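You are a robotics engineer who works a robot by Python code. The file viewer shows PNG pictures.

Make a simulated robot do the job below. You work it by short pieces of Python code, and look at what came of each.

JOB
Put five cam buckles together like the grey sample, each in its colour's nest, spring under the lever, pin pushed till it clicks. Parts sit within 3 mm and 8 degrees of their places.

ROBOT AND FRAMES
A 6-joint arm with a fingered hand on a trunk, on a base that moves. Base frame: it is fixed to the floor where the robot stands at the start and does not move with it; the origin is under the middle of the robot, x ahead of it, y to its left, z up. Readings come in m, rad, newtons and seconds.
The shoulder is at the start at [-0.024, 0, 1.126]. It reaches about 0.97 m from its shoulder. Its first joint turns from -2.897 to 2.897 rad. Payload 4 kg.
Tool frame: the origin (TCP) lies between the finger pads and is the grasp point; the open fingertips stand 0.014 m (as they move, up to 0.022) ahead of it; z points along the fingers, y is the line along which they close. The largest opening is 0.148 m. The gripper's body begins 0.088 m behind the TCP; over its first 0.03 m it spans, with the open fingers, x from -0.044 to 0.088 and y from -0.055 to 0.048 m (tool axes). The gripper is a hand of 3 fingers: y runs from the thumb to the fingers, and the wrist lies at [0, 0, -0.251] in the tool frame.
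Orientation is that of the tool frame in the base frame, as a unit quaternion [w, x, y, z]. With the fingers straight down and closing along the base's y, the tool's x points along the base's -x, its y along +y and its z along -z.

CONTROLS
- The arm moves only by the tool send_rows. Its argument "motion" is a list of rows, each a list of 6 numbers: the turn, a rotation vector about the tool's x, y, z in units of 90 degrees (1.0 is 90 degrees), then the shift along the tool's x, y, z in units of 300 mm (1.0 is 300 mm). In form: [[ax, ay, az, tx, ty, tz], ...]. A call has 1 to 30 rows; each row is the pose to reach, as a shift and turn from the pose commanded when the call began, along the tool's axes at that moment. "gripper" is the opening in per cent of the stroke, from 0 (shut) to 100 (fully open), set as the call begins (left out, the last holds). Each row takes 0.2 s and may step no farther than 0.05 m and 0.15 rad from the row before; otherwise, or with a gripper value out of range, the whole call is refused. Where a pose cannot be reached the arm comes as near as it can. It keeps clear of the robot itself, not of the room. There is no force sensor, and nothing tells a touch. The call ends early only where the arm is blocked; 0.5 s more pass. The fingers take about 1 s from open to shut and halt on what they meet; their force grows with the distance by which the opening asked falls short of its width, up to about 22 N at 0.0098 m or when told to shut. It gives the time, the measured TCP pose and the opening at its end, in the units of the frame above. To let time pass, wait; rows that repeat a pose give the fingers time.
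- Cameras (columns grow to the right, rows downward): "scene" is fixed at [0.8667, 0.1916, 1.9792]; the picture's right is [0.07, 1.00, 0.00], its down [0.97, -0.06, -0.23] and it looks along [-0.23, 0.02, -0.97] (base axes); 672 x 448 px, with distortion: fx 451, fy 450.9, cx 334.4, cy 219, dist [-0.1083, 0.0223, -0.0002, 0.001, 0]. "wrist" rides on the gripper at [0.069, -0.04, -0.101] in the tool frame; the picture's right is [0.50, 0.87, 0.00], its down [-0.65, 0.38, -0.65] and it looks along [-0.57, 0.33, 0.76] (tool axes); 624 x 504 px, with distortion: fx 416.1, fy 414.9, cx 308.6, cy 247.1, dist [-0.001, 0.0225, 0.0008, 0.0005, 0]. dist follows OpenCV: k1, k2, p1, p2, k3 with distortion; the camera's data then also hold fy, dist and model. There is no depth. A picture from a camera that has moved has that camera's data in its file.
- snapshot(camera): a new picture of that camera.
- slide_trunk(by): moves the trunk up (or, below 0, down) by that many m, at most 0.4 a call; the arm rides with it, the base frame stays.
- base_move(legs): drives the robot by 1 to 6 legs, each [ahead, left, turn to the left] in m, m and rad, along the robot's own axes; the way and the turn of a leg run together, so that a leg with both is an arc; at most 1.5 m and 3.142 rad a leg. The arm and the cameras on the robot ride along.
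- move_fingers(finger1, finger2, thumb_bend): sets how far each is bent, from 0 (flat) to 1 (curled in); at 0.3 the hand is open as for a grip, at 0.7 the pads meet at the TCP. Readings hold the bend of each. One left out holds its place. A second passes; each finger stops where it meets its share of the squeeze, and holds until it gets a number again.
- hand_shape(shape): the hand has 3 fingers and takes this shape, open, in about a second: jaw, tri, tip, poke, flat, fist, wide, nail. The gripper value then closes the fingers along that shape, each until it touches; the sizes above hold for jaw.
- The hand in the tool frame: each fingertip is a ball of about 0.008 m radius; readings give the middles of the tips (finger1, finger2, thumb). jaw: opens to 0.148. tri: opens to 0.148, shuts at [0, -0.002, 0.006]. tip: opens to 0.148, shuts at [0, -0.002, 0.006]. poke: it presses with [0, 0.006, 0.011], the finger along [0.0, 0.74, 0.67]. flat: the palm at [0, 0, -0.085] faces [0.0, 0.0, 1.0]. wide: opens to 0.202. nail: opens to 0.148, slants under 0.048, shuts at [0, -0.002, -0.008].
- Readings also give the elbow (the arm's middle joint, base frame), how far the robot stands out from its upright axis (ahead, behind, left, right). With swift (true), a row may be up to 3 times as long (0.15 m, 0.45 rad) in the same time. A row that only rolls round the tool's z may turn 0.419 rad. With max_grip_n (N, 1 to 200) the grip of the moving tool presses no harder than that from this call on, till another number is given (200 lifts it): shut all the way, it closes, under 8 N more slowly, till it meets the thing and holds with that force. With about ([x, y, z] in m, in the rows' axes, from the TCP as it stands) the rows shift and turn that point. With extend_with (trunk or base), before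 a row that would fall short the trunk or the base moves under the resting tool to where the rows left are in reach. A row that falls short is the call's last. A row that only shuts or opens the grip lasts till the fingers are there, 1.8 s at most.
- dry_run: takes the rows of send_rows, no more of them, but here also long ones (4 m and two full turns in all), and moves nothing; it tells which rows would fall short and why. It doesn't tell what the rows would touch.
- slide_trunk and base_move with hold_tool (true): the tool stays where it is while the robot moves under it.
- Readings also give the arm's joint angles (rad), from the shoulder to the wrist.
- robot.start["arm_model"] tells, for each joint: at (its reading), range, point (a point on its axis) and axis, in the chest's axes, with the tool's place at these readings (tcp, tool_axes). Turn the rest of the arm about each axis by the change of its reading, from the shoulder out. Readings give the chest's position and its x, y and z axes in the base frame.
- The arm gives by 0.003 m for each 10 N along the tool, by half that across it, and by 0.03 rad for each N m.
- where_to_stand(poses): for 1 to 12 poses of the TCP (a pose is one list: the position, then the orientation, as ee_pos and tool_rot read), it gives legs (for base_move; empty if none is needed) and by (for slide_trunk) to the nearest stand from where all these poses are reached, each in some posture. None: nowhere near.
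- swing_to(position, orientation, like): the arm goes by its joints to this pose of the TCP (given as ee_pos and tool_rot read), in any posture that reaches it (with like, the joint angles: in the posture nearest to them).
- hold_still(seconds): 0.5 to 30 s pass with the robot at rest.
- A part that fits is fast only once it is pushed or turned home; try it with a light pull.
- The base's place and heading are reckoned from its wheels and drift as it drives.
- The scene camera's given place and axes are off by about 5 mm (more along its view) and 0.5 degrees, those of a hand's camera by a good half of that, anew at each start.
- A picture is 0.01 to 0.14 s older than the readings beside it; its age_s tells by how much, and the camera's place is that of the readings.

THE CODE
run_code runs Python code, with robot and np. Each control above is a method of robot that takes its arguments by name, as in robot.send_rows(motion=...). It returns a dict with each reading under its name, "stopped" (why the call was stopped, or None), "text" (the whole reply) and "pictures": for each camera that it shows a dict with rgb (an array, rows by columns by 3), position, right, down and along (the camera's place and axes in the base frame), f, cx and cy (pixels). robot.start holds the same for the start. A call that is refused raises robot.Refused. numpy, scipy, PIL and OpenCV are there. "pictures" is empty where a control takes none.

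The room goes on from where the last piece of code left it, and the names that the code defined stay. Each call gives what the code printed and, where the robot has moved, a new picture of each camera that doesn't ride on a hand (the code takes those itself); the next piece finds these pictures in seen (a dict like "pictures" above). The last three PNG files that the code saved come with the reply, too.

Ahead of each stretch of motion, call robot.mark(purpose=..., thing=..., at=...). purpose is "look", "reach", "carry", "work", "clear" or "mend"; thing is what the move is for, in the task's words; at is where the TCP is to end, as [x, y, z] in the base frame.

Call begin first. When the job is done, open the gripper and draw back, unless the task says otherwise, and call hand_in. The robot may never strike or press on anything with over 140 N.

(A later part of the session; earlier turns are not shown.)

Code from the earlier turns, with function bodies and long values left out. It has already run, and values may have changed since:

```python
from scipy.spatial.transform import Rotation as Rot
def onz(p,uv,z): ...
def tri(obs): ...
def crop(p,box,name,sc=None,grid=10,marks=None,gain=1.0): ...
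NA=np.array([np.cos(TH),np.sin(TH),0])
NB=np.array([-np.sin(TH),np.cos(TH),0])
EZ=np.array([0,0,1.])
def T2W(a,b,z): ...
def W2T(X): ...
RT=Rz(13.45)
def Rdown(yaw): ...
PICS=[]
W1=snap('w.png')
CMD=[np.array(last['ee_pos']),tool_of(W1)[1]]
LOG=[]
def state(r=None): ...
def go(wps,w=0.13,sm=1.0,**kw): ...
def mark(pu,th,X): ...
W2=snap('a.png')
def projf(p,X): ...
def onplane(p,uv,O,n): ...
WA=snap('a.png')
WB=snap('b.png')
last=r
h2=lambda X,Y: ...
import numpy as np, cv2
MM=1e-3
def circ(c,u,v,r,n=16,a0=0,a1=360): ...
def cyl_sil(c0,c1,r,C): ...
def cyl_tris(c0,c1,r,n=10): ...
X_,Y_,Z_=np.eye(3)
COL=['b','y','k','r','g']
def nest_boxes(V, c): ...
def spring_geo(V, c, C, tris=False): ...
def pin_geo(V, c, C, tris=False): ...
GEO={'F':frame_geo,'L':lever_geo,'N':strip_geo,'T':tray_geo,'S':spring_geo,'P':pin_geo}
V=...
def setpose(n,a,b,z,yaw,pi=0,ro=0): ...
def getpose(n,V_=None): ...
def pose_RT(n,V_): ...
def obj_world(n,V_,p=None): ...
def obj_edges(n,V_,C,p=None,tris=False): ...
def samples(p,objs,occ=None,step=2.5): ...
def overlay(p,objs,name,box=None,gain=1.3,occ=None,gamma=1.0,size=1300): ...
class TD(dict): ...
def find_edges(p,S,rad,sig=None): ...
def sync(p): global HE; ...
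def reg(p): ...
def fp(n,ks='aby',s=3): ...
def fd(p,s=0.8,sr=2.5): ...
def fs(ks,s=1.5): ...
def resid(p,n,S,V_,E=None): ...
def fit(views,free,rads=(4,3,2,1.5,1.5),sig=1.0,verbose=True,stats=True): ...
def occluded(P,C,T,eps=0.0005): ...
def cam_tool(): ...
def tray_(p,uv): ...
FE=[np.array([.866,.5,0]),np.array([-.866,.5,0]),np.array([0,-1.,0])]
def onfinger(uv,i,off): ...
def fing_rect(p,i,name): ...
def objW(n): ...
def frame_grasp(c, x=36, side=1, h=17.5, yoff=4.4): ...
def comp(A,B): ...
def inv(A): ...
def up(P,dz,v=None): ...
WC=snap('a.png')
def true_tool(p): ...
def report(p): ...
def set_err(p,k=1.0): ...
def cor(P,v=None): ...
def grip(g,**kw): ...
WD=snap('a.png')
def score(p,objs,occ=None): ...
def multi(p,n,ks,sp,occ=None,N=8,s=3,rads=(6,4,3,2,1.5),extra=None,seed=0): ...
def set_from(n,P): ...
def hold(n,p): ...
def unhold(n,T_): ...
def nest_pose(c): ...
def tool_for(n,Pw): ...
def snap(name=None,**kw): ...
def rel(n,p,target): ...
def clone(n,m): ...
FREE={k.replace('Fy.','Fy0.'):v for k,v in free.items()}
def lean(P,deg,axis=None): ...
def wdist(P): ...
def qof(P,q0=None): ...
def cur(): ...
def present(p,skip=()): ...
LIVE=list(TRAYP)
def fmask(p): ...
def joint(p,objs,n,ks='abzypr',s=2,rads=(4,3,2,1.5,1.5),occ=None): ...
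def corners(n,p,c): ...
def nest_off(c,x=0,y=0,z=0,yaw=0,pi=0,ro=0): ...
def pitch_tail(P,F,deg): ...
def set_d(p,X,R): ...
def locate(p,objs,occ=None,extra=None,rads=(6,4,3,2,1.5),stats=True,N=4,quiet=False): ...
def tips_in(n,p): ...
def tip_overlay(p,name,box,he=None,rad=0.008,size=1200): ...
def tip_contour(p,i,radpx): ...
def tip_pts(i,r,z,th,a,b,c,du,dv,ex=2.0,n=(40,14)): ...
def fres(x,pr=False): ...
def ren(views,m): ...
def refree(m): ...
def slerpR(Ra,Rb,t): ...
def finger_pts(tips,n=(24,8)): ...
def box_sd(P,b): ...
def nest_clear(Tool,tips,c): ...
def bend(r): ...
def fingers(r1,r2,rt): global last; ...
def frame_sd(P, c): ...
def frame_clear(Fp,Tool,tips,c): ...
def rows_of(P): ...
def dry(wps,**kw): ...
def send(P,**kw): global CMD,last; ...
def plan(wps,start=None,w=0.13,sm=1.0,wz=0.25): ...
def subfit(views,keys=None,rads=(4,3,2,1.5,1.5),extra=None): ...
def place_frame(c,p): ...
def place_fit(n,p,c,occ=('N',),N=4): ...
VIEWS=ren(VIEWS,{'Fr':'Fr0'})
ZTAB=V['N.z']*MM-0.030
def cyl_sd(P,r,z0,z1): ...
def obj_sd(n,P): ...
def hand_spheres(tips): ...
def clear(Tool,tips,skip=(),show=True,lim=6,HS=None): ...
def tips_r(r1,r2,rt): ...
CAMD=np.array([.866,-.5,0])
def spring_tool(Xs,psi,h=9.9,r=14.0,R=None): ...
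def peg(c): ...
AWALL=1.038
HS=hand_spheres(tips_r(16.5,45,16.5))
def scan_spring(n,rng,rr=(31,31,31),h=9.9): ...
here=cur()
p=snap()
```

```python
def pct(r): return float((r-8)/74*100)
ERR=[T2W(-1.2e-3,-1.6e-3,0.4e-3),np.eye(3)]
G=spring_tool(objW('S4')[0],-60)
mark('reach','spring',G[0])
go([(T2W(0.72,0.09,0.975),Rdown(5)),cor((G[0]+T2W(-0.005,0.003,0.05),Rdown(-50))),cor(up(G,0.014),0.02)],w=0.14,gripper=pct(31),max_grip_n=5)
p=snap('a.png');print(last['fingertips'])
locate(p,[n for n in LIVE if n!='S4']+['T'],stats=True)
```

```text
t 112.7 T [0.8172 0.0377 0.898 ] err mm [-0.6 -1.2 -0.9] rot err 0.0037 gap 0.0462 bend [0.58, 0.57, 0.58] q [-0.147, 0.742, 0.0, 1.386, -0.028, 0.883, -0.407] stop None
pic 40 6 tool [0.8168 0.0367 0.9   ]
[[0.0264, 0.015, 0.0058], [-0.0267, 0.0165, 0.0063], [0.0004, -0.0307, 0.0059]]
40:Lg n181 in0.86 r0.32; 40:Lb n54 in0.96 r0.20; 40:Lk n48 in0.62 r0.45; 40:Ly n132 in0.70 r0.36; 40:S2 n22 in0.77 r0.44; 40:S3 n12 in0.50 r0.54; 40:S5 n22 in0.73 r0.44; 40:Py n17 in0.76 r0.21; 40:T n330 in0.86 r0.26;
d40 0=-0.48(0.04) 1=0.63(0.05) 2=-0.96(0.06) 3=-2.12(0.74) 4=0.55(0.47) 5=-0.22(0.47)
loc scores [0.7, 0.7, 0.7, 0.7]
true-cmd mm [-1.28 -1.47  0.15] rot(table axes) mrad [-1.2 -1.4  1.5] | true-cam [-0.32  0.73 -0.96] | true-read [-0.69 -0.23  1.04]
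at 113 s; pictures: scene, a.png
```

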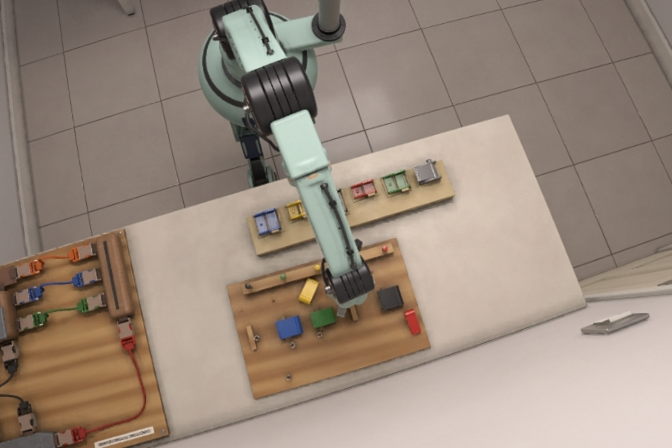

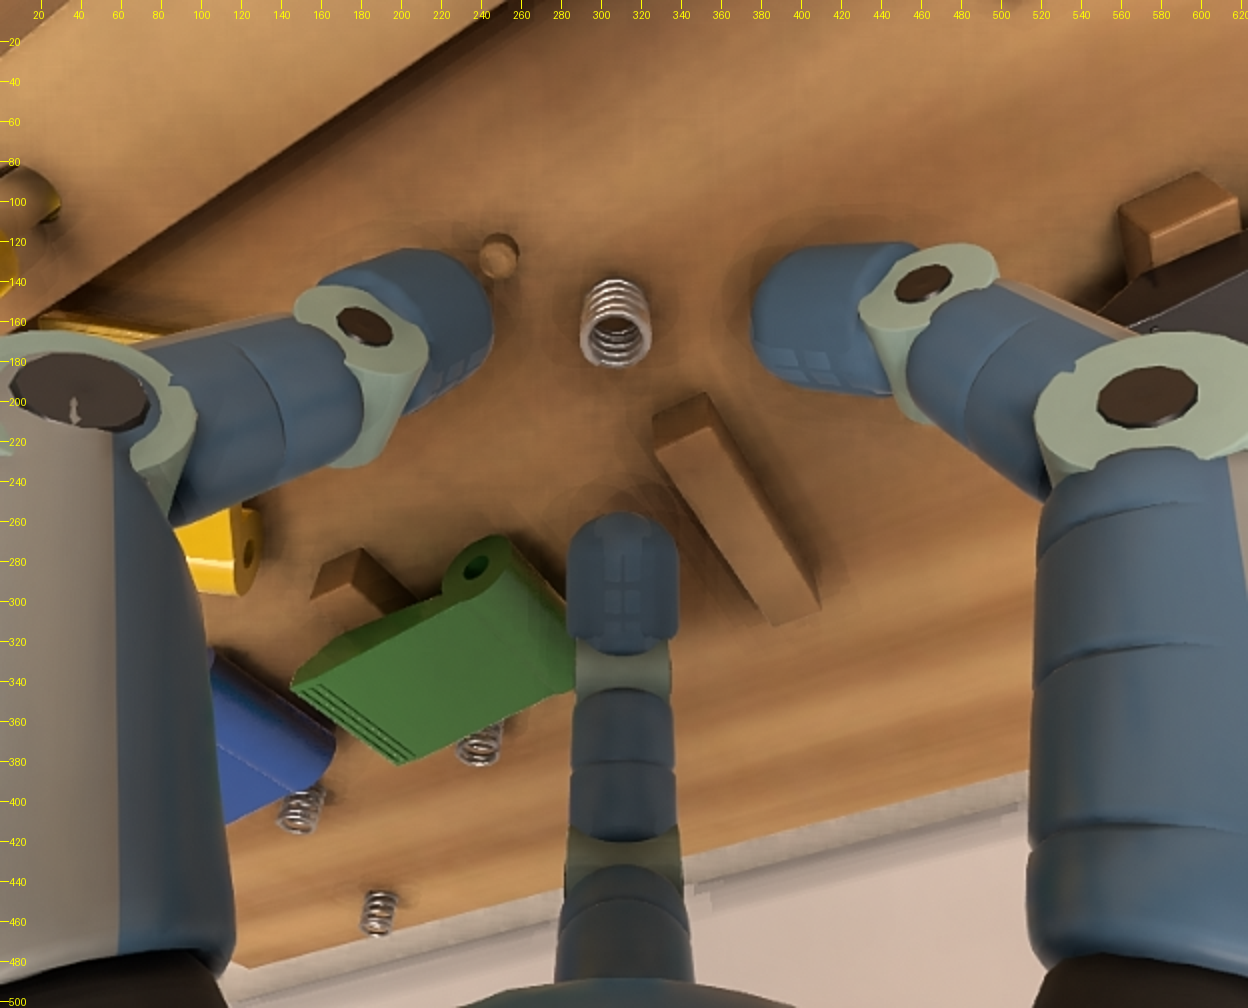

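```python
X,e=tri([(p,h2(498,262)),(WA,h2(441,251)),(W2,h2(518,693))]);print('peg top',W2T(X),e,(X[2]-V['T.z']*MM)/MM)
print(comp(inv(objW('T')),(X,np.eye(3)))[0]/MM)
X2,e=tri([(WC,h2(432,258)),(WB,h2(368,379))]);print(comp(inv(objW('T')),(X2,np.eye(3)))[0]/MM)
fit([(p,['S4']),(WA,['S4']),(W2,['S4']),(WC,['S1'],['T']),(WD,['S1'],['T']),(WB,['S1','S2','S5'])],{**fp('S4','ab'),**fp('S1','ab'),**fs('sr sh')},rads=(3,2,1.5,1.5))
overlay(p,['S4'],'a.png',(230,105,350,200),gain=1.4,size=1100)
for psi in (-60,-45,-75,-90):
  T_=spring_tool(objW('S4')[0],psi)
  out=[]
  for r_ in (31,26,22,18,14):
    P=finger_pts(tips_r(r_,31,r_))[2]*MM@T_[1].T+T_[0];out.append(round(float(cyl_sd((P-X)/MM,2.4,-10,0).min()),1))
  print(psi,out)
```

```text
peg top [0.7925 0.0283 0.8721] [array([ 0.5, -0.9]), array([-0.3, -0. ]), array([-0.2,  0.1])] 2.739275531709384
[271.467  -69.2828   2.7393]
[103.2915 -68.9456   2.5641]
40:S4 n44 in0.59 r0.55; 4:S4 n22 in0.77 r0.39; 1:S4 n22 in0.86 r0.30; 6:S1 n43 in0.58 r0.47; 7:S1 n48 in0.65 r0.48; 5:S1 n24 in0.75 r0.42; 5:S2 n24 in0.71 r0.42; 5:S5 n24 in0.79 r0.36;
S1 a=865.89(0.05) b=-200.87(0.13)
S4 a=810.63(0.12) b=40.85(0.10)
sr=4.67(0.05) sh=11.62(0.23)
-60 [2.1, 0.1, -0.4, -0.3, 0.8]
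-45 [4.0, 2.0, 1.4, 1.5, 3.2]
-75 [2.5, 0.1, -0.6, -0.6, 0.2]
-90 [5.2, 2.3, 0.9, 0.3, 0.4]
at 113 s; pictures: a.png
```

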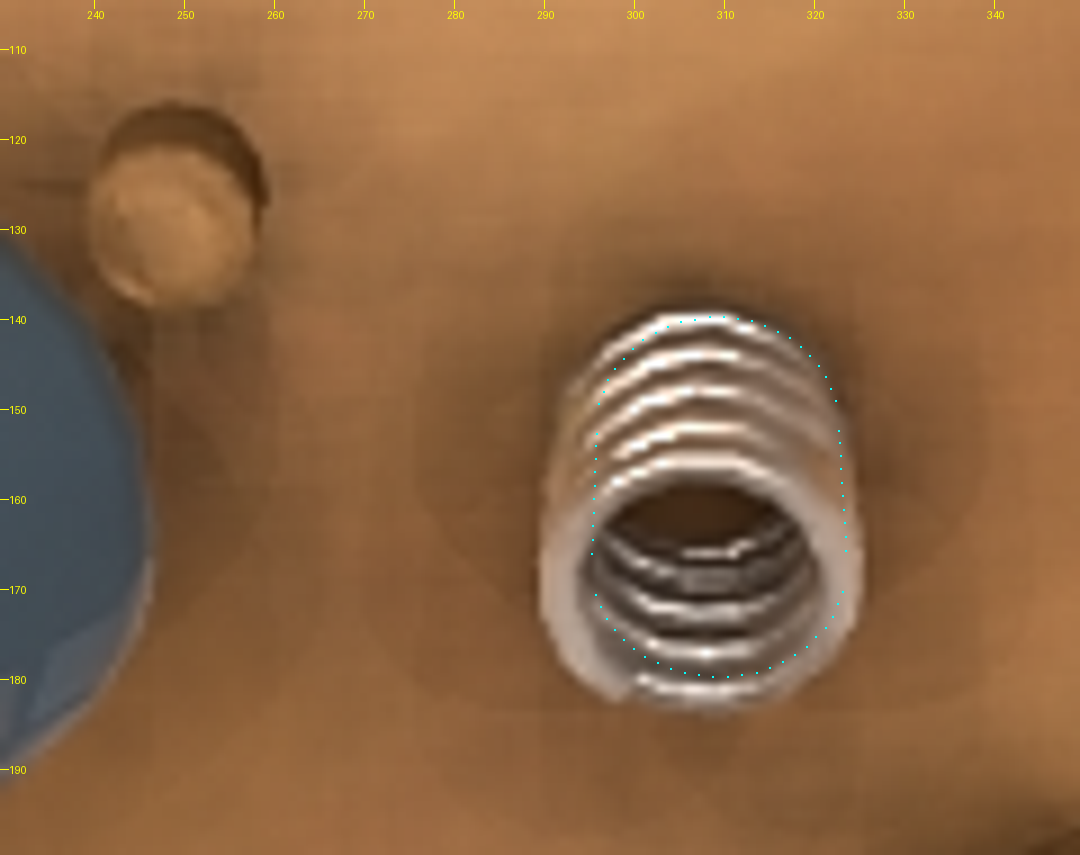

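```python
def spring_geo(V,c,C,tris=False):
    r=V['sr'];h=V['sh'];E=cyl_sil((0,0,3),(0,0,h-1),r,C)
    az=np.degrees(np.arctan2(C[1],C[0]))
    E+=circ((0,0,h-1.0),X_,Y_,r,8,az+100,az+260)+circ((0,0,.7),X_,Y_,r,8,az-75,az+75)
    return E,(cyl_tris((0,0,0),(0,0,h-1),r*.85,8) if tris else [])
GEO['S']=spring_geo
V['sr']=5.9;V['sh']=12.6;V['S4.a']=810.6;V['S4.b']=40.4
PS4=p
SV=[(p,['S4','S2','S3','S5'],['T','Lg','Lb']),(WA,['S4','S3'],['Lg']),(W2,['S4']),(WC,['S1'],['T']),(WD,['S1'],['T']),(WB,['S1','S2','S5','S3'],['T']),(PICS[11],['S2','S5']),(PICS[35],['S2','S3']),(PICS[20],['S2'])]
fr={**fs('sr sh')}
for n in ('S1','S2','S3','S4','S5'): fr.update(fp(n,'ab'))
fit(SV,fr,rads=(3,2.5,2,1.5,1.5))
overlay(p,['S4'],'a.png',(270,125,350,200),gain=1.4,size=700)
overlay(WD,['S1'],'b.png',(460,100,550,180),gain=1.4,size=700)
def obj_sd0(n,P,f=obj_sd): return cyl_sd(P,6,0,12.5) if n[0]=='S' else f(n,P)
obj_sd=obj_sd0
def spring_tool(Xs,psi,h=9.9,r=15.3,R=None):
    R=Rdown(psi) if R is None else R
    return Xs+EZ*h*MM-R@(CAMD*r/2+[0,0,6])*MM,R
for psi in (-70,-60,-55,-50):
  T_=spring_tool(objW('S4')[0],psi,10.3)
  out=[]
  for r_ in (31,26,22,18,15):
    P=finger_pts(tips_r(r_,31,r_))[2]*MM@T_[1].T+T_[0];out.append(round(float(cyl_sd((P-X)/MM,3.2,-10,0).min()),1))
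  P=finger_pts(tips_r(r_,31,r_))[1]*MM@T_[1].T+T_[0];t,R=objW('T');P=(P-t)@R/MM
  print(psi,out,'f2 to bar',box_sd(P,(V['bx']+3*V['bp']-V['bw'],V['bx']+3*V['bp']+V['bw'],-V['by1'],-V['by0'],0,V['bH'])).min().round(1))
```

```text
40:S4 n42 in0.57 r0.46; 40:S2 n22 in0.32 r0.65; 40:S3 n14 in0.71 r0.46; 40:S5 n24 in0.67 r0.45; 4:S4 n22 in0.91 r0.38; 4:S3 n14 in0.86 r0.48; 1:S4 n22 in0.91 r0.35; 6:S1 n42 in0.48 r0.64; 7:S1 n48 in0.58 r0.50; 5:S1 n22 in0.77 r0.45; 5:S2 n22 in0.64 r0.52; 5:S5 n24 in0.75 r0.46; 5:S3 n11 in0.55 r0.48; 11:S2 n28 in0.64 r0.44; 11:S5 n26 in0.69 r0.49; 35:S2 n42 in0.57 r0.44; 35:S3 n27 in0.52 r0.43; 20:S2 n41 in0.61 r0.47;
S1 a=865.41(0.07) b=-201.06(0.09)
S2 a=905.57(0.08) b=-122.36(0.08)
S3 a=899.53(0.14) b=-52.46(0.13)
S4 a=810.87(0.10) b=39.87(0.10)
S5 a=974.59(0.22) b=-151.87(0.25)
sr=5.54(0.04) sh=12.30(0.12)
-70 [2.0, 0.3, -0.4, -0.4, 0.1] f2 to bar 10.0
-60 [2.3, 0.4, 0.0, 0.2, 0.8] f2 to bar 4.1
-55 [2.7, 0.9, 0.5, 0.6, 1.4] f2 to bar 0.9
-50 [3.6, 1.8, 1.1, 1.5, 2.2] f2 to bar -2.1
at 113 s; pictures: a.png, b.png
```

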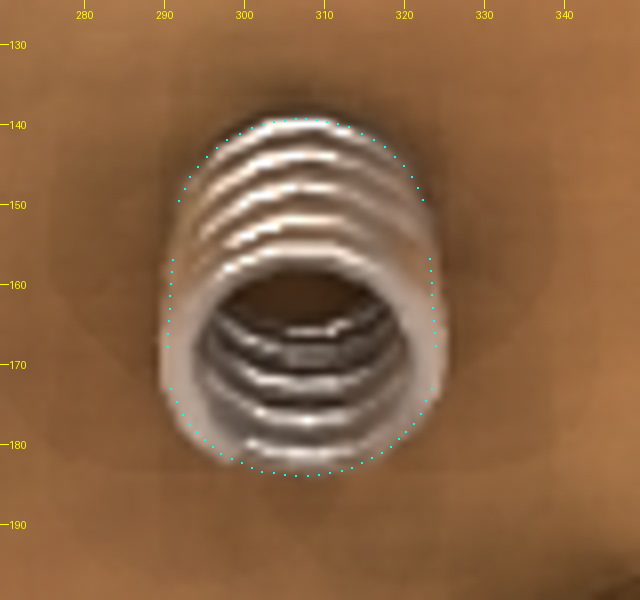

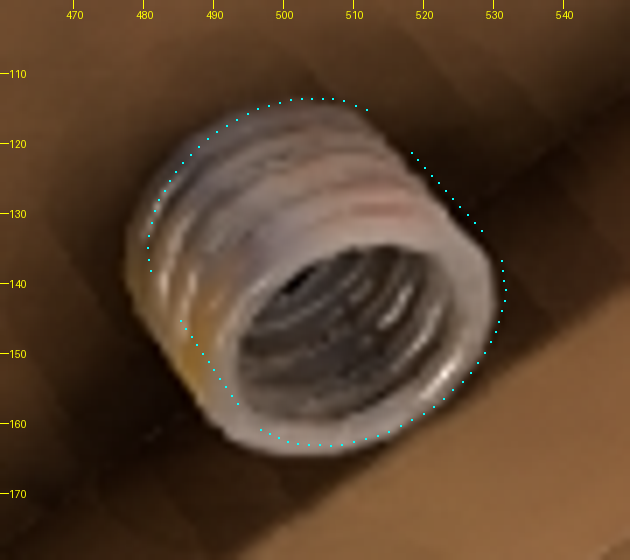

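```python
V['sr']=5.8
def wait(t=0.5):
    global last
    last=robot.hold_still(seconds=t);LOG.append(last);state();print((np.array(last['fingertips'])/MM).round(1).tolist())
set_err(p);ERR[1]=np.eye(3)
G=spring_tool(objW('S4')[0],-58,10.5)
go([cor(G,0.007)],sm=0.6)
fingers(11,None,11)
p=snap();locate(p,[n for n in LIVE if n!='S4']+['T'],stats=False)
overlay(p,['S4'],'a.png',(220,120,400,260),gain=1.5,size=1100)
```

```text
t 113.8 T [0.8179 0.0374 0.8841] err mm [-1.  -0.4 -1.6] rot err 0.0045 gap 0.0462 bend [0.58, 0.57, 0.58] q [-0.143, 0.764, 0.0, 1.382, -0.028, 0.864, -0.443] stop None
t 114.9 T [0.8178 0.0369 0.8845] err mm [-1.1 -0.9 -1.2] rot err 0.0029 gap 0.0292 bend [0.6, 0.57, 0.62] q [-0.143, 0.764, 0.0, 1.382, -0.03, 0.864, -0.443] stop None
[[21.3, 12.8, 7.5], [-26.7, 16.5, 6.3], [0.3, -26.3, 7.4]]
pic 41 6 tool [0.8165 0.0353 0.8871]
loc scores [0.65, 0.65, 0.65, 0.63]
true-cmd mm [-1.37 -1.93  0.59] rot(table axes) mrad [-2.1 -0.5  0.6] | true-cam [ 1.01  0.47 -0.73] | true-read [-0.28 -1.07  1.83]
at 115 s; pictures: scene, a.png
```

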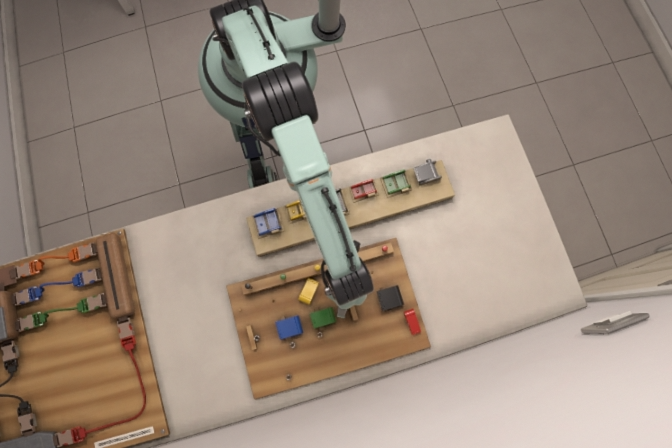

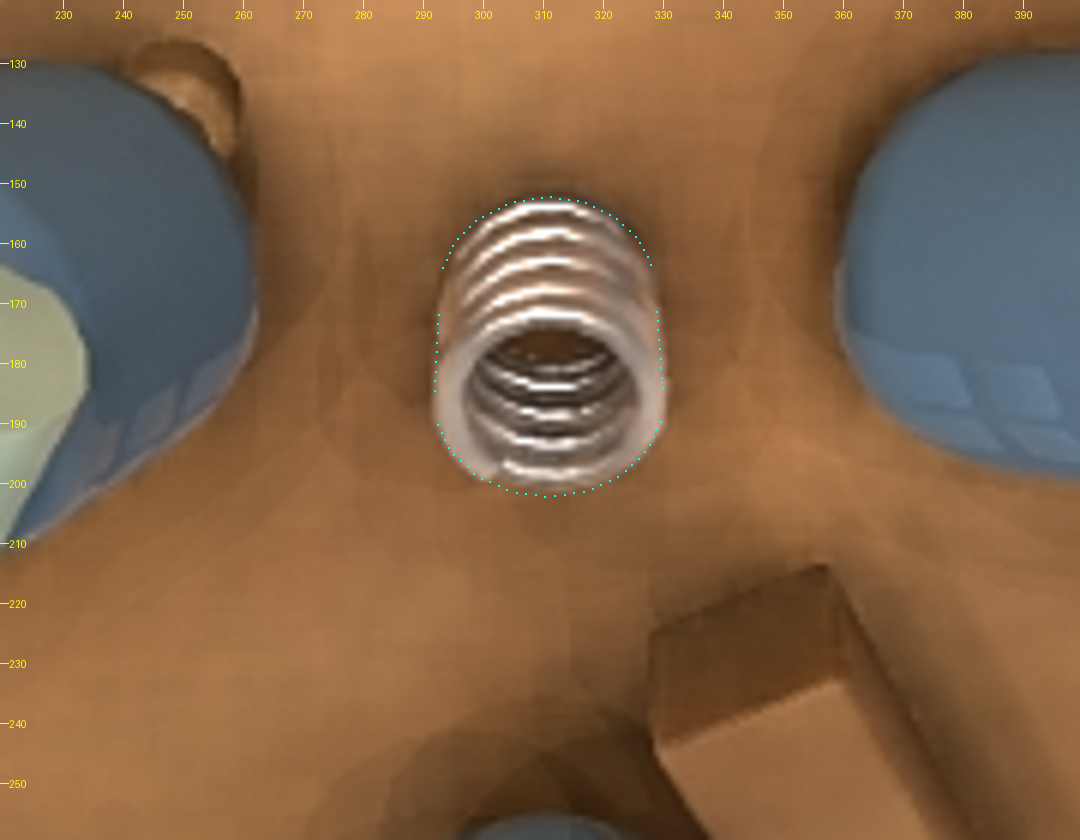

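```python
wait(0.5)
p=snap();locate(p,[n for n in LIVE if n!='S4']+['T'],stats=False)
overlay(p,['S4'],'a.png',(220,120,400,260),gain=1.5,size=800)
```

```text
t 115.4 T [0.8178 0.0369 0.8845] err mm [-1.1 -0.9 -1.2] rot err 0.0029 gap 0.0271 bend [0.62, 0.57, 0.62] q [-0.143, 0.764, 0.0, 1.382, -0.03, 0.864, -0.443] stop None
[[20.4, 11.3, 6.2], [-26.7, 16.5, 6.3], [0.2, -24.7, 8.6]]
pic 42 6 tool [0.8165 0.0354 0.887 ]
loc scores [0.64, 0.64, 0.63, 0.61]
true-cmd mm [-1.38 -1.91  0.55] rot(table axes) mrad [-2.4 -0.6  0.6] | true-cam [ 1.    0.48 -0.75] | true-read [-0.29 -1.05  1.8 ]
at 115 s; pictures: scene, a.png
```

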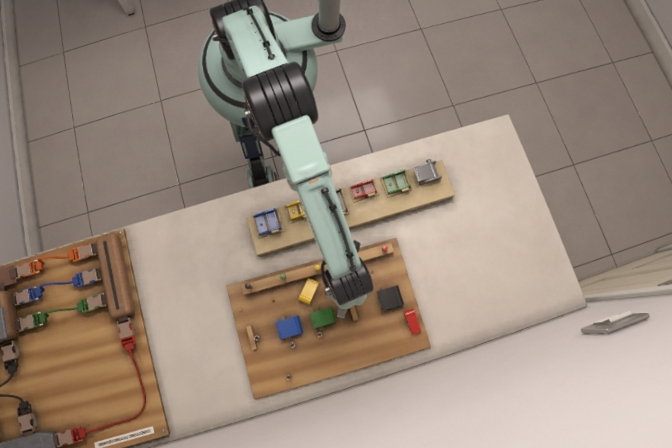

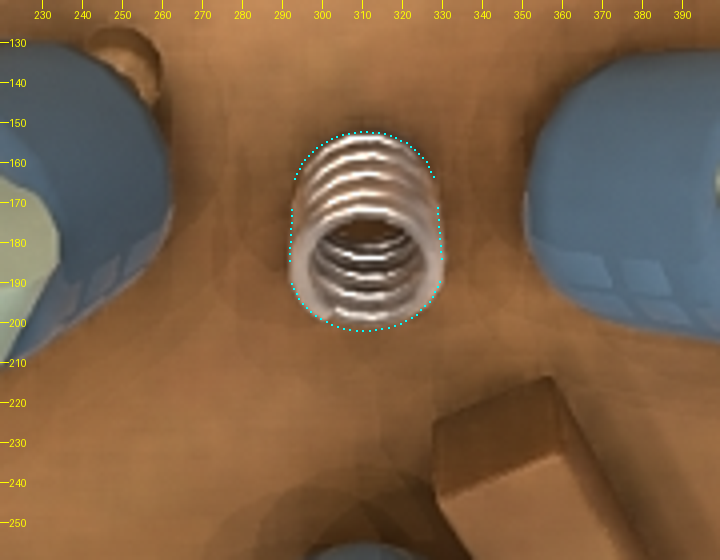

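```python
p=snap()
crop(p,(220,120,400,260),'a.png',gain=1.5,sc=5)
r=robot.dry_run(motion=[[0,0,0,0,0,0]]);print(r['text'])
T_=true_tool(PICS[42]);print(T_[1].T@(np.array(r[[k for k in r if 'fingertips' in k][0]])-CMD[0]).T)
```

```text
pic 43 6 tool [0.8165 0.0354 0.887 ]
every row is in reach
fingertips at the last pose, as now bent (base frame): [[0.781, 0.248, 0.878], [0.818, 0.218, 0.879], [0.77, 0.208, 0.877]]
[[ 0.0194 -0.0281 -0.0008]
 [ 0.0102  0.0147 -0.0261]
 [ 0.0077  0.0068  0.0088]]
at 115 s; pictures: scene, a.png
```

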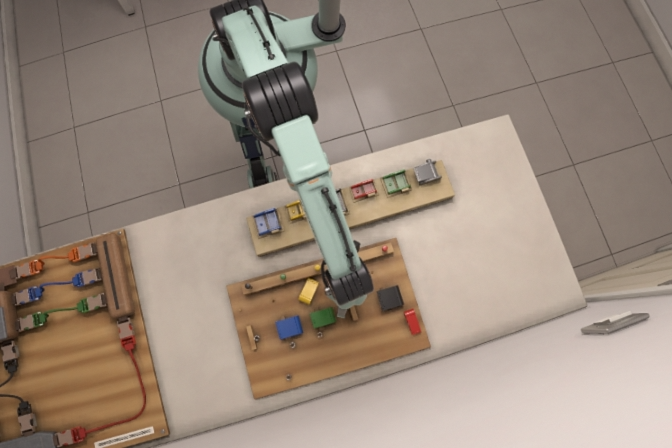

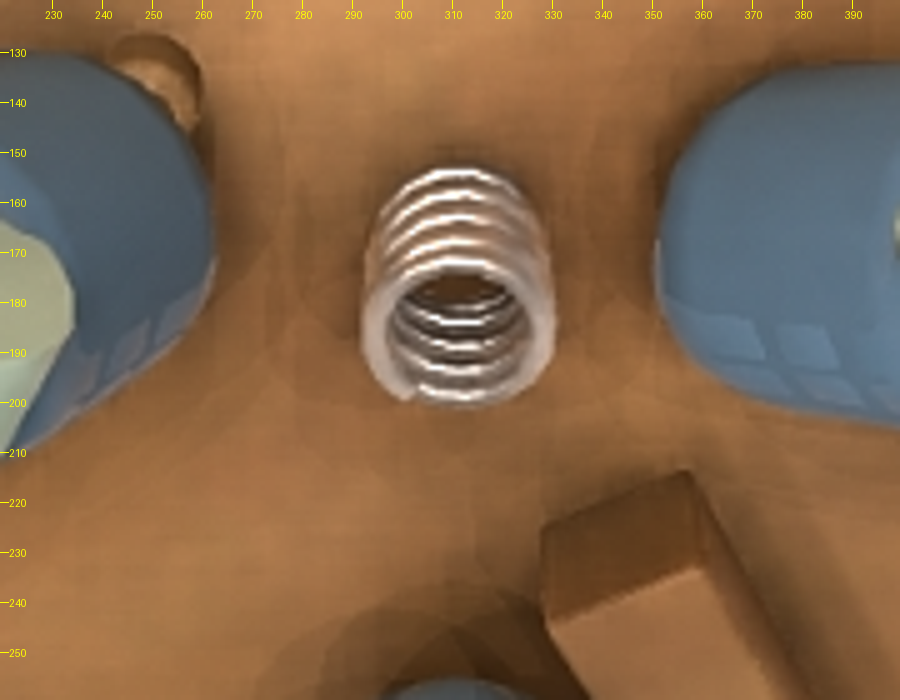

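```python
Xs=objW('S4')[0]
for psi in (-10,-5,0,5): print(psi,end=' ');clear(up(spring_tool(Xs,psi,10.5),0.002),tips_r(18.5,31,18.5),('S4',),lim=5)
G=spring_tool(Xs,-2,10.7)
mark('mend','spring',G[0])
fingers(19,None,19)
here=cur()
ERR=[T2W(-1.3e-3,-1.6e-3,0.2e-3),np.eye(3)]
go([up(here,0.012,0.007),cor(up(spring_tool(Xs,-45),0.017)),cor(up(spring_tool(Xs,-10),0.017)),cor(up(G,0.0135),0.007)],sm=0.6)
p=snap();locate(p,[n for n in LIVE if n!='S4']+['T'],stats=False);print(last['fingertips'])
overlay(p,['S4'],'a.png',(220,110,400,250),gain=1.5,size=800)
```

```text
-10 [(-0.9, 'T', 'f2'), (2.9, 'T', 'f1'), (4.4, 'T', 'th')]
-5 [(2.2, 'T', 'f2'), (2.9, 'T', 'f1'), (4.4, 'T', 'th')]
0 [(2.9, 'T', 'f1'), (3.5, 'T', 'f2'), (4.4, 'T', 'th')]
5 [(2.9, 'T', 'f1'), (3.5, 'T', 'f2'), (4.4, 'T', 'th')]
t 116.6 T [0.818  0.0375 0.8841] err mm [-1.  -0.3 -1.6] rot err 0.0045 gap 0.0176 bend [0.64, 0.57, 0.64] q [-0.143, 0.764, 0.0, 1.382, -0.028, 0.862, -0.442] stop None
[[16.7, 9.8, 6.1], [-26.7, 16.5, 6.3], [-0.2, -18.7, 6.5]]
t 119.2 T [0.8189 0.0441 0.8979] err mm [-0.  -0.9 -1.5] rot err 0.0045 gap 0.0182 bend [0.64, 0.57, 0.64] q [-0.154, 0.745, 0.0, 1.379, -0.024, 0.885, -1.41] stop None
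pic 44 6 tool [0.8167 0.0443 0.8997]
loc scores [0.67, 0.67, 0.67, 0.66]
true-cmd mm [-1.15 -2.14  0.09] rot(table axes) mrad [-1.4 -2.  -2.3] | true-cam [ 1.07 -1.41 -0.18] | true-read [-1.15 -1.21  1.58]
[[0.0167, 0.0098, 0.0061], [-0.0267, 0.0165, 0.0063], [0.0001, -0.0184, 0.0058]]
at 119 s; pictures: scene, a.png
```

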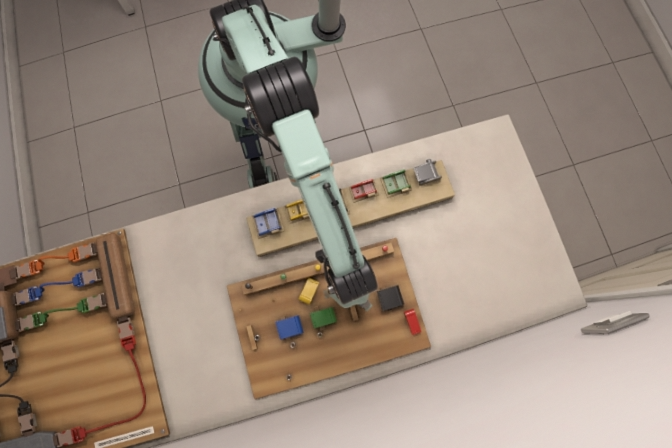

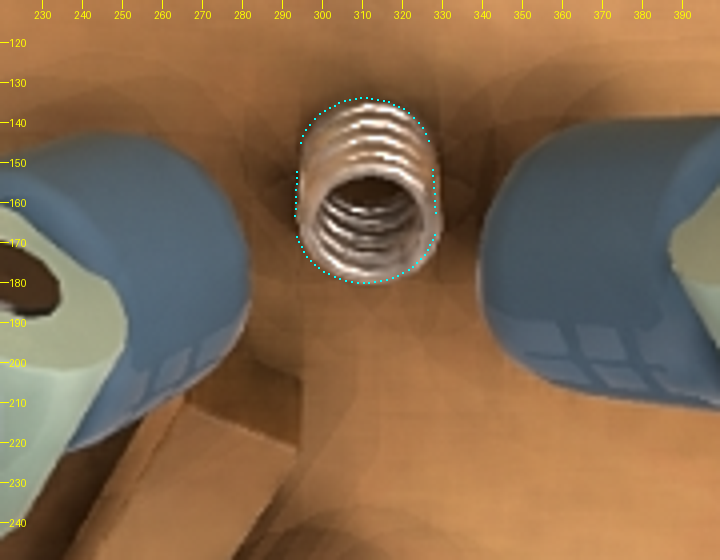

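```python
fit([(p,['S4']),(PS4,['S4'])],fp('S4','ab'),rads=(2,1.5,1.5))
set_err(p);ERR[1]=np.eye(3)
G=spring_tool(objW('S4')[0],-2,10.7)
mark('reach','spring',G[0])
go([cor(G,0.006)],sm=0.6)
fingers(11.5,None,11.5)
p=snap();locate(p,[n for n in LIVE if n!='S4']+['T'],stats=False)
overlay(p,['S4'],'a.png',(240,130,380,240),gain=1.5,size=900)
```

```text
44:S4 n42 in0.48 r0.55; 40:S4 n42 in0.69 r0.49;
S4 a=810.91(0.08) b=39.98(0.07)
t 120.3 T [0.8183 0.0444 0.8837] err mm [-0.6 -1.3 -2.3] rot err 0.0045 gap 0.0182 bend [0.64, 0.57, 0.64] q [-0.155, 0.766, 0.0, 1.381, -0.024, 0.862, -1.407] stop None
t 121.6 T [0.8183 0.0445 0.8839] err mm [-0.5 -1.2 -2.1] rot err 0.0057 gap 0.0105 bend [0.65, 0.57, 0.67] q [-0.155, 0.764, 0.0, 1.382, -0.024, 0.862, -1.407] stop None
[[13.8, 8.3, 6.6], [-26.7, 16.5, 6.3], [0.0, -12.6, 5.5]]
pic 45 6 tool [0.8187 0.0438 0.8868]
loc scores [0.61, 0.61, 0.61, 0.61]
true-cmd mm [-1.27 -1.81  0.19] rot(table axes) mrad [ 0.5 -1.6 -3.9] | true-cam [-1.14  0.13 -0.56] | true-read [-0.74 -0.59  2.3 ]
at 122 s; pictures: scene, a.png
```

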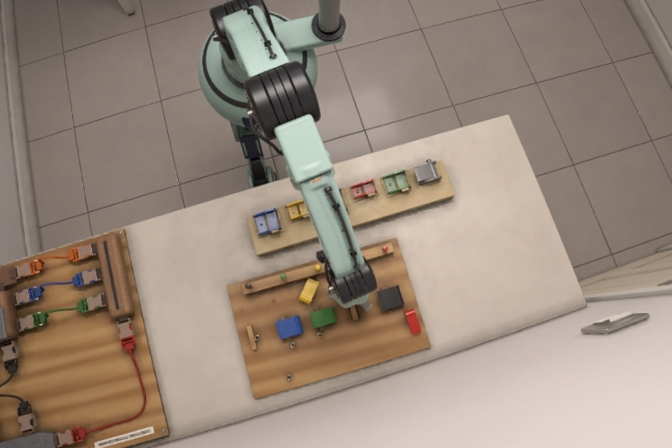

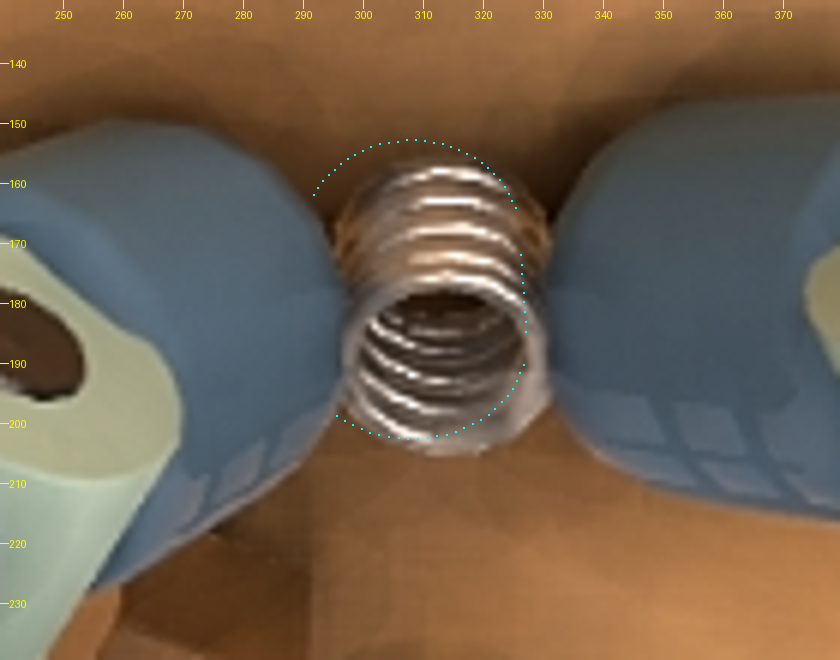

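```python
def sq(n,p):
    # spring's axis and foot in the hand: along the pinch, toward the camera, height
    t,R=pose_RT(n,V);ax=R[:,2];CR_=np.array([.5,.866,0])
    print(n,'foot along/toward/z',np.round([t@CR_/MM,t@CAMD/MM,t[2]/MM],2),'top leans along/toward deg',np.degrees([ax@CR_,ax@CAMD]).round(1))
def nudge(n,p,du,dv):
    # shift a thing on its level so that its picture moves by du,dv pixels
    t,R=obj_world(n,V,p);uv=projf(p,t)[0];d=W2T(onz(p,uv+[du,dv],t[2])-t)/MM;V[n+'.a']+=d[0];V[n+'.b']+=d[1]
clone('S4','S40');VIEWS=ren(VIEWS,{'S4':'S40'});refree({'S4':'S40'})
nudge('S4',p,5,3.5);multi(p,'S4','ab',0.3,None,N=5,rads=(2.5,2,1.5))
hold('S4',p);sq('S4',p)
def spring_over(n,c,gap,psi=-210,R=None):
    t,Rs=pose_RT(n,V);R=Rdown(psi) if R is None else R
    return peg(c)+EZ*gap*MM-R@t,R
ERR=[T2W(-2.1e-3,-1.4e-3,0.2e-3),np.eye(3)]
pre=spring_over('S4','b',11);Tn=spring_over('S4','b',3)
clear(Tn,last['fingertips'],lim=3);print(qof(Tn,[.2,.3,0,2.2,0,.5,1.8]))
here=cur()
wps=[up(here,0.016,0.008),(here[0]+T2W(0,-0.005,0.075),Rdown(-30),0.03),(T2W(0.72,-0.045,0.97),Rdown(-115)),cor((pre[0]+T2W(0.005,0,0.045),Rdown(-200))),cor(up(pre,0.015),0.02),cor(pre,0.008)]
r=dry(wps,w=0.145)
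if 'every row' in r['text']:
    mark('carry','spring',Tn[0])
    go(wps,w=0.145)
    p=snap();print(last['fingertips'])
    locate(p,['N','Fb','Fy'],['S4'])
    overlay(p,['S4','Fb'],'a.png',(220,60,420,260),gain=1.6,size=1200)
```

```text
S4 scores [np.float64(0.44), np.float64(0.43), np.float64(0.43), np.float64(0.42), np.float64(0.36)] -> [811.09  41.93   0.     0.     0.     0.  ]
S4 foot along/toward/z [ 1.27  6.66 16.79] top leans along/toward deg [-0.  -0.1]
[(1.4, 'Fb', 'th'), (2.6, 'N', 'f1')]
(array([0.2 , 0.31, 0.  , 2.21, 0.06, 0.5 , 1.8 ]), np.float64(0.0))
32 every row is in reach
t 128.8 T [ 0.5965 -0.1159  0.922 ] err mm [-2.4 -1.5 -0.1] rot err 0.0044 gap 0.0084 bend [0.65, 0.57, 0.69] q [0.204, 0.29, 0.0, 2.204, 0.056, 0.515, 1.798] stop None
pic 46 6 tool [ 0.5968 -0.1158  0.9226]
[[0.015, 0.0073, 0.0078], [-0.0267, 0.0165, 0.0063], [-0.0002, -0.0114, 0.0062]]
46:N n616 in0.70 r0.39; 46:Fb n274 in0.85 r0.36; 46:Fy n200 in0.82 r0.24;
d46 0=-0.05(0.04) 1=-0.21(0.04) 2=0.01(0.09) 3=0.51(1.07) 4=-0.60(1.09) 5=0.21(0.55)
loc scores [0.64, 0.64, 0.64, 0.64]
true-cmd mm [-2.21 -1.52  0.47] rot(table axes) mrad [-1.4 -6.   0. ] | true-cam [-0.1  -0.19  0.01] | true-read [ 0.23 -0.07  0.61]
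at 129 s; pictures: scene, a.png
```

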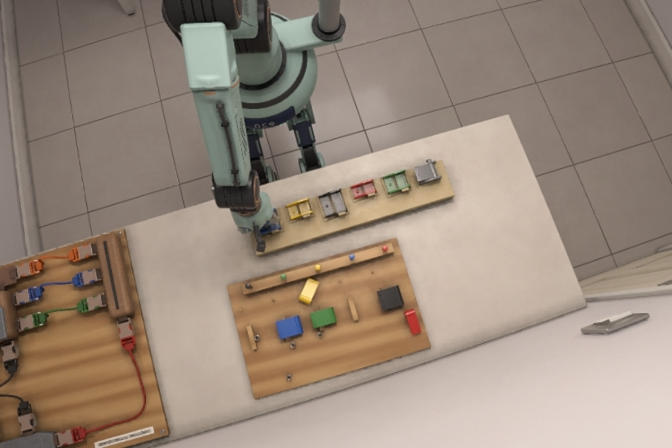

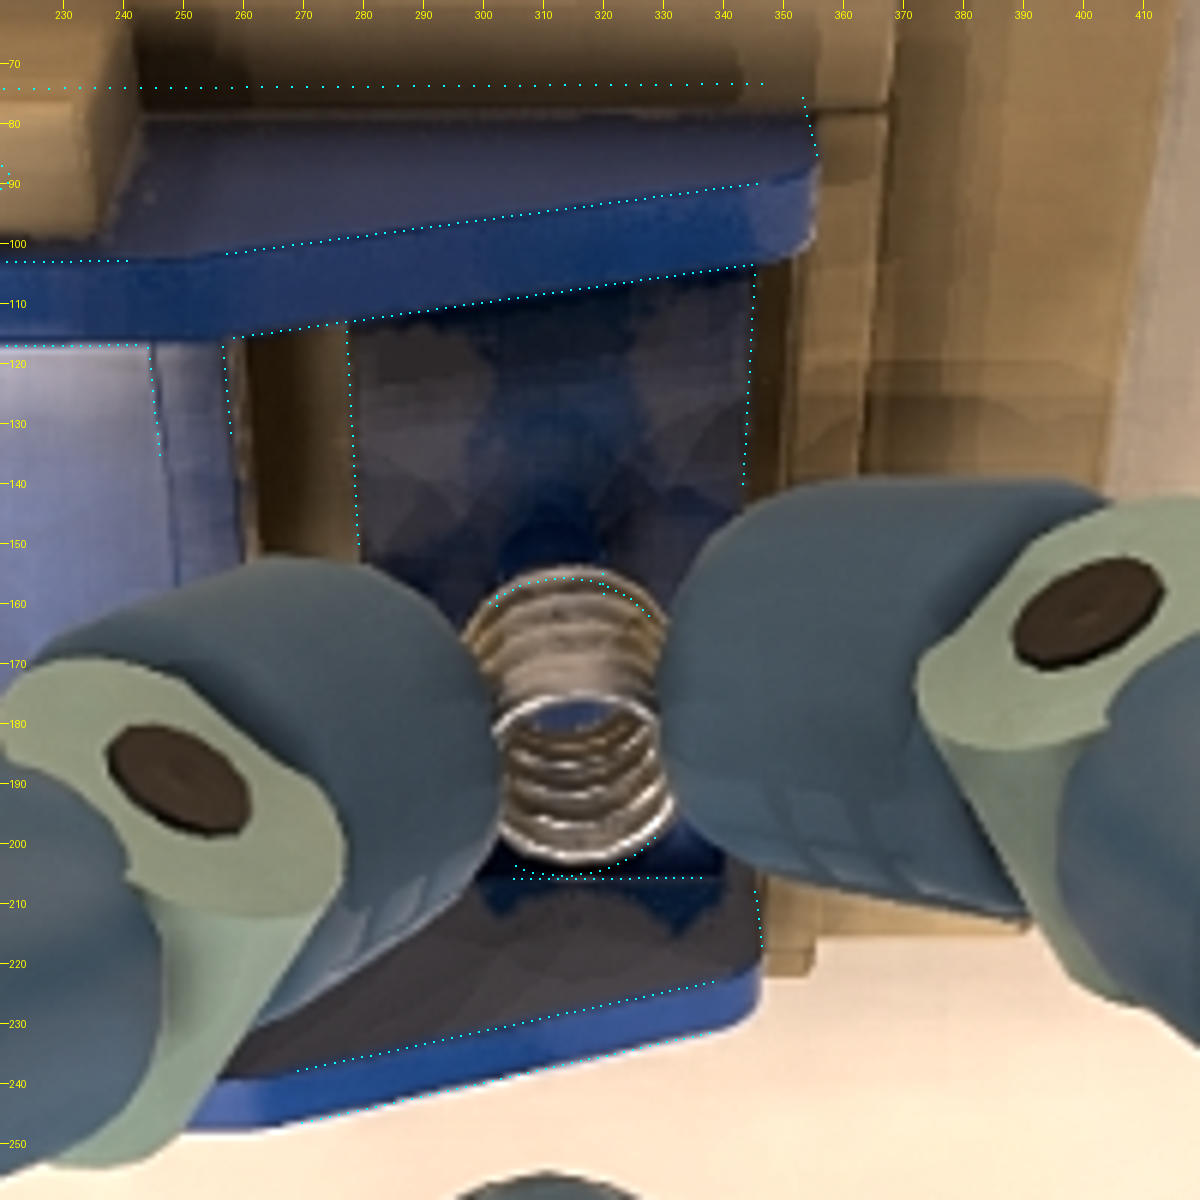

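```python
print(V['fpx'],V['fpr'])
def peg(c): return comp(objW('F'+c),(np.array([V['fpx']-29,0,3.2])*MM,np.eye(3)))[0]
def hand_nudge(n,p,du,dv):
    t,R=obj_world(n,V,p);T_=true_tool(p);t2=onplane(p,projf(p,t)[0]+[du,dv],t,T_[1][:,2]);d=T_[1].T@(t2-t)/MM;V[n+'.a']+=d[0];V[n+'.b']+=d[1]
p['dcur']=p['d'];hand_nudge('S4',p,0,-1.3);sq('S4',p)
print('foot-peg',W2T(obj_world('S4',V,p)[0]-peg('b'))/MM)
set_err(p);ERR[1]=np.eye(3)
Tn=spring_over('S4','b',2.5)
go([cor(up(Tn,0.006),0.002),cor(Tn,0.003)],sm=0.4)
p=snap();locate(p,['N','Fb','Fy'],['S4'],stats=False)
overlay(p,['S4','Fb'],'a.png',(240,100,390,250),gain=1.6,size=900)
```

```text
12.944860005049367 3.024639429508329
S4 foot along/toward/z [ 1.27  7.14 16.79] top leans along/toward deg [-0.  -0.1]
foot-peg [ 0.4788 -0.5806 11.3156]
t 129.9 T [ 0.5977 -0.1149  0.9139] err mm [-0.9 -1.   0.5] rot err 0.0044 gap 0.0084 bend [0.65, 0.57, 0.69] q [0.202, 0.311, 0.0, 2.208, 0.058, 0.492, 1.798] stop None
pic 47 6 tool [ 0.5968 -0.1162  0.914 ]
loc scores [0.63, 0.63, 0.63, 0.63]
true-cmd mm [-1.5  -1.74  0.46] rot(table axes) mrad [-1.3 -5.6  0.1] | true-cam [ 0.3   0.51 -0.12] | true-read [-0.61 -0.79 -0.07]
at 130 s; pictures: scene, a.png
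```

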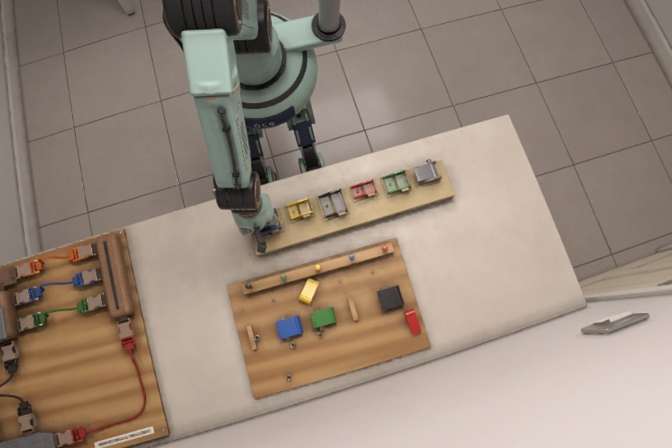

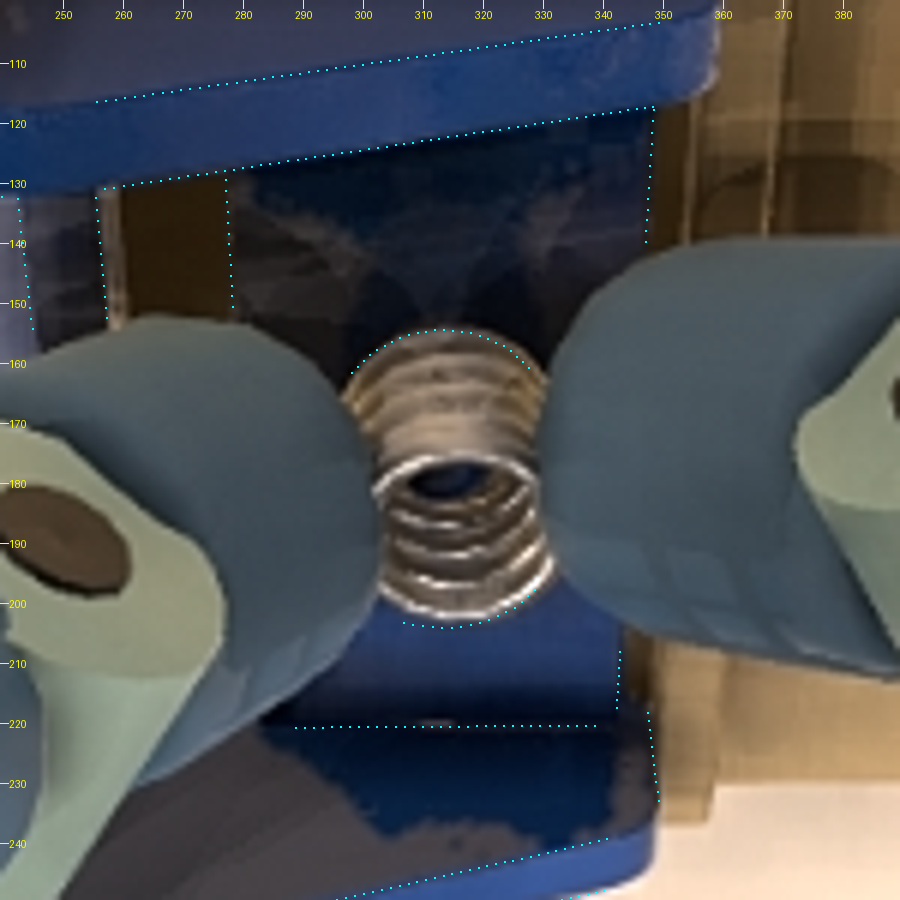

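```python
here=cur()
mark('clear','spring',here[0]+EZ*0.03)
fingers(19,None,17.5)
go([up(here,0.008,0.006),up(here,0.03,0.015)],sm=0.6,max_grip_n=10)
def seat_spring(n,c):
    V.pop(n+'.held',None);X=W2T(peg(c))/MM;setpose(n,*X,0)
seat_spring('S4','b')
p=snap();locate(p,['N','Fb','Fy'],['S4'],stats=False)
overlay(p,['S4'],'a.png',(250,60,380,190),gain=1.8,size=800)
def lever_grasp(zf=11.3,zt=2.8,clr=0.8,rf=13.5):
    # tool pose in the lever's axes; fingers at the tail face, thumb at the cam
    y=np.array([-73.,0,zf-zt]);y/=np.linalg.norm(y);z=np.array([-y[2],0,y[0]]);R=np.column_stack([np.cross(y,z),y,z])
    F_=np.array([-47.85-8.9-clr,0,zf])
    return (F_-R@np.array([0,rf/2,6]))*MM,R
def lever_seat(c,dz=0,dx=0,dy=0,pi=0):
    return comp(objW('F'+c),(np.array([13+dx,dy,13+dz])*MM,Rot.from_euler('y',pi,degrees=True).as_matrix()))
GL=lever_grasp();print(GL)
for c in 'bgk':
    print(c,end=' ');clear(comp(objW('L'+c),GL),tips_r(13.5,13.5,73),lim=5);print(qof(comp(objW('L'+c),GL),[0,1,0,.8,0,1,1.5]))
for c in 'bykrg':
    rf=13.5 if c in 'bgk' else 9.5
    print(c,end=' ');clear(comp(lever_seat(c),lever_grasp(clr=-2.5,rf=rf)),tips_r(rf,rf,66),('S4',),lim=4)
```

```text
t 131.2 T [ 0.5975 -0.115   0.9144] err mm [-1.  -1.1  1. ] rot err 0.0044 gap 0.0113 bend [0.65, 0.57, 0.65] q [0.202, 0.309, 0.0, 2.208, 0.058, 0.492, 1.798] stop None
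[[14.2, 6.0, 6.5], [-26.7, 16.5, 6.3], [-0.1, -16.9, 6.0]]
t 132.4 T [ 0.5959 -0.1152  0.9432] err mm [-2.7 -1.2 -0.2] rot err 0.0066 gap 0.0173 bend [0.64, 0.57, 0.64] q [0.206, 0.237, 0.0, 2.199, 0.052, 0.571, 1.801] stop None
pic 48 6 tool [ 0.5966 -0.1159  0.9444]
loc scores [0.59, 0.59, 0.55, 0.42]
true-cmd mm [-2.92 -2.3   0.74] rot(table axes) mrad [-0.1 -7.  -0.3] | true-cam [-0.97 -0.35 -0.28] | true-read [-0.23 -1.06  0.92]
(array([-0.0502,  0.    ,  0.0165]), array([[-0.    , -0.9933, -0.1157],
       [-1.    ,  0.    ,  0.    ],
       [ 0.    ,  0.1157, -0.9933]]))
b [(0.8, 'Lb', 'f2'), (0.8, 'Lb', 'f1'), (2.1, 'Lg', 'th'), (3.0, 'Lg', 'thk'), (3.9, 'T', 'th')]
(array([ 0.11,  0.89,  0.  ,  1.1 , -0.12,  1.01,  1.5 ]), np.float64(0.0))
g [(0.8, 'Lg', 'f1'), (0.8, 'Lg', 'f2'), (3.8, 'T', 'th')]
(array([-0.02,  0.87,  0.  ,  1.14, -0.14,  1.  ,  1.64]), np.float64(0.0))
k [(0.8, 'Lk', 'f1'), (0.8, 'Lk', 'f2'), (4.6, 'T', 'th')]
(array([-0.28,  0.93,  0.  ,  1.01, -0.16,  1.1 ,  1.89]), np.float64(0.0))
b [(3.9, 'Fb', 'th')]
y [(2.6, 'Fb', 'f2'), (3.1, 'Fy', 'th')]
k [(3.9, 'Fk', 'th')]
r [(2.6, 'Fr', 'th'), (2.9, 'Fk', 'f2')]
g [(2.5, 'Ls', 'thk'), (2.7, 'Ls', 'th'), (3.3, 'Fr', 'f2'), (3.9, 'Fg', 'th')]
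at 132 s; pictures: scene, a.png
```

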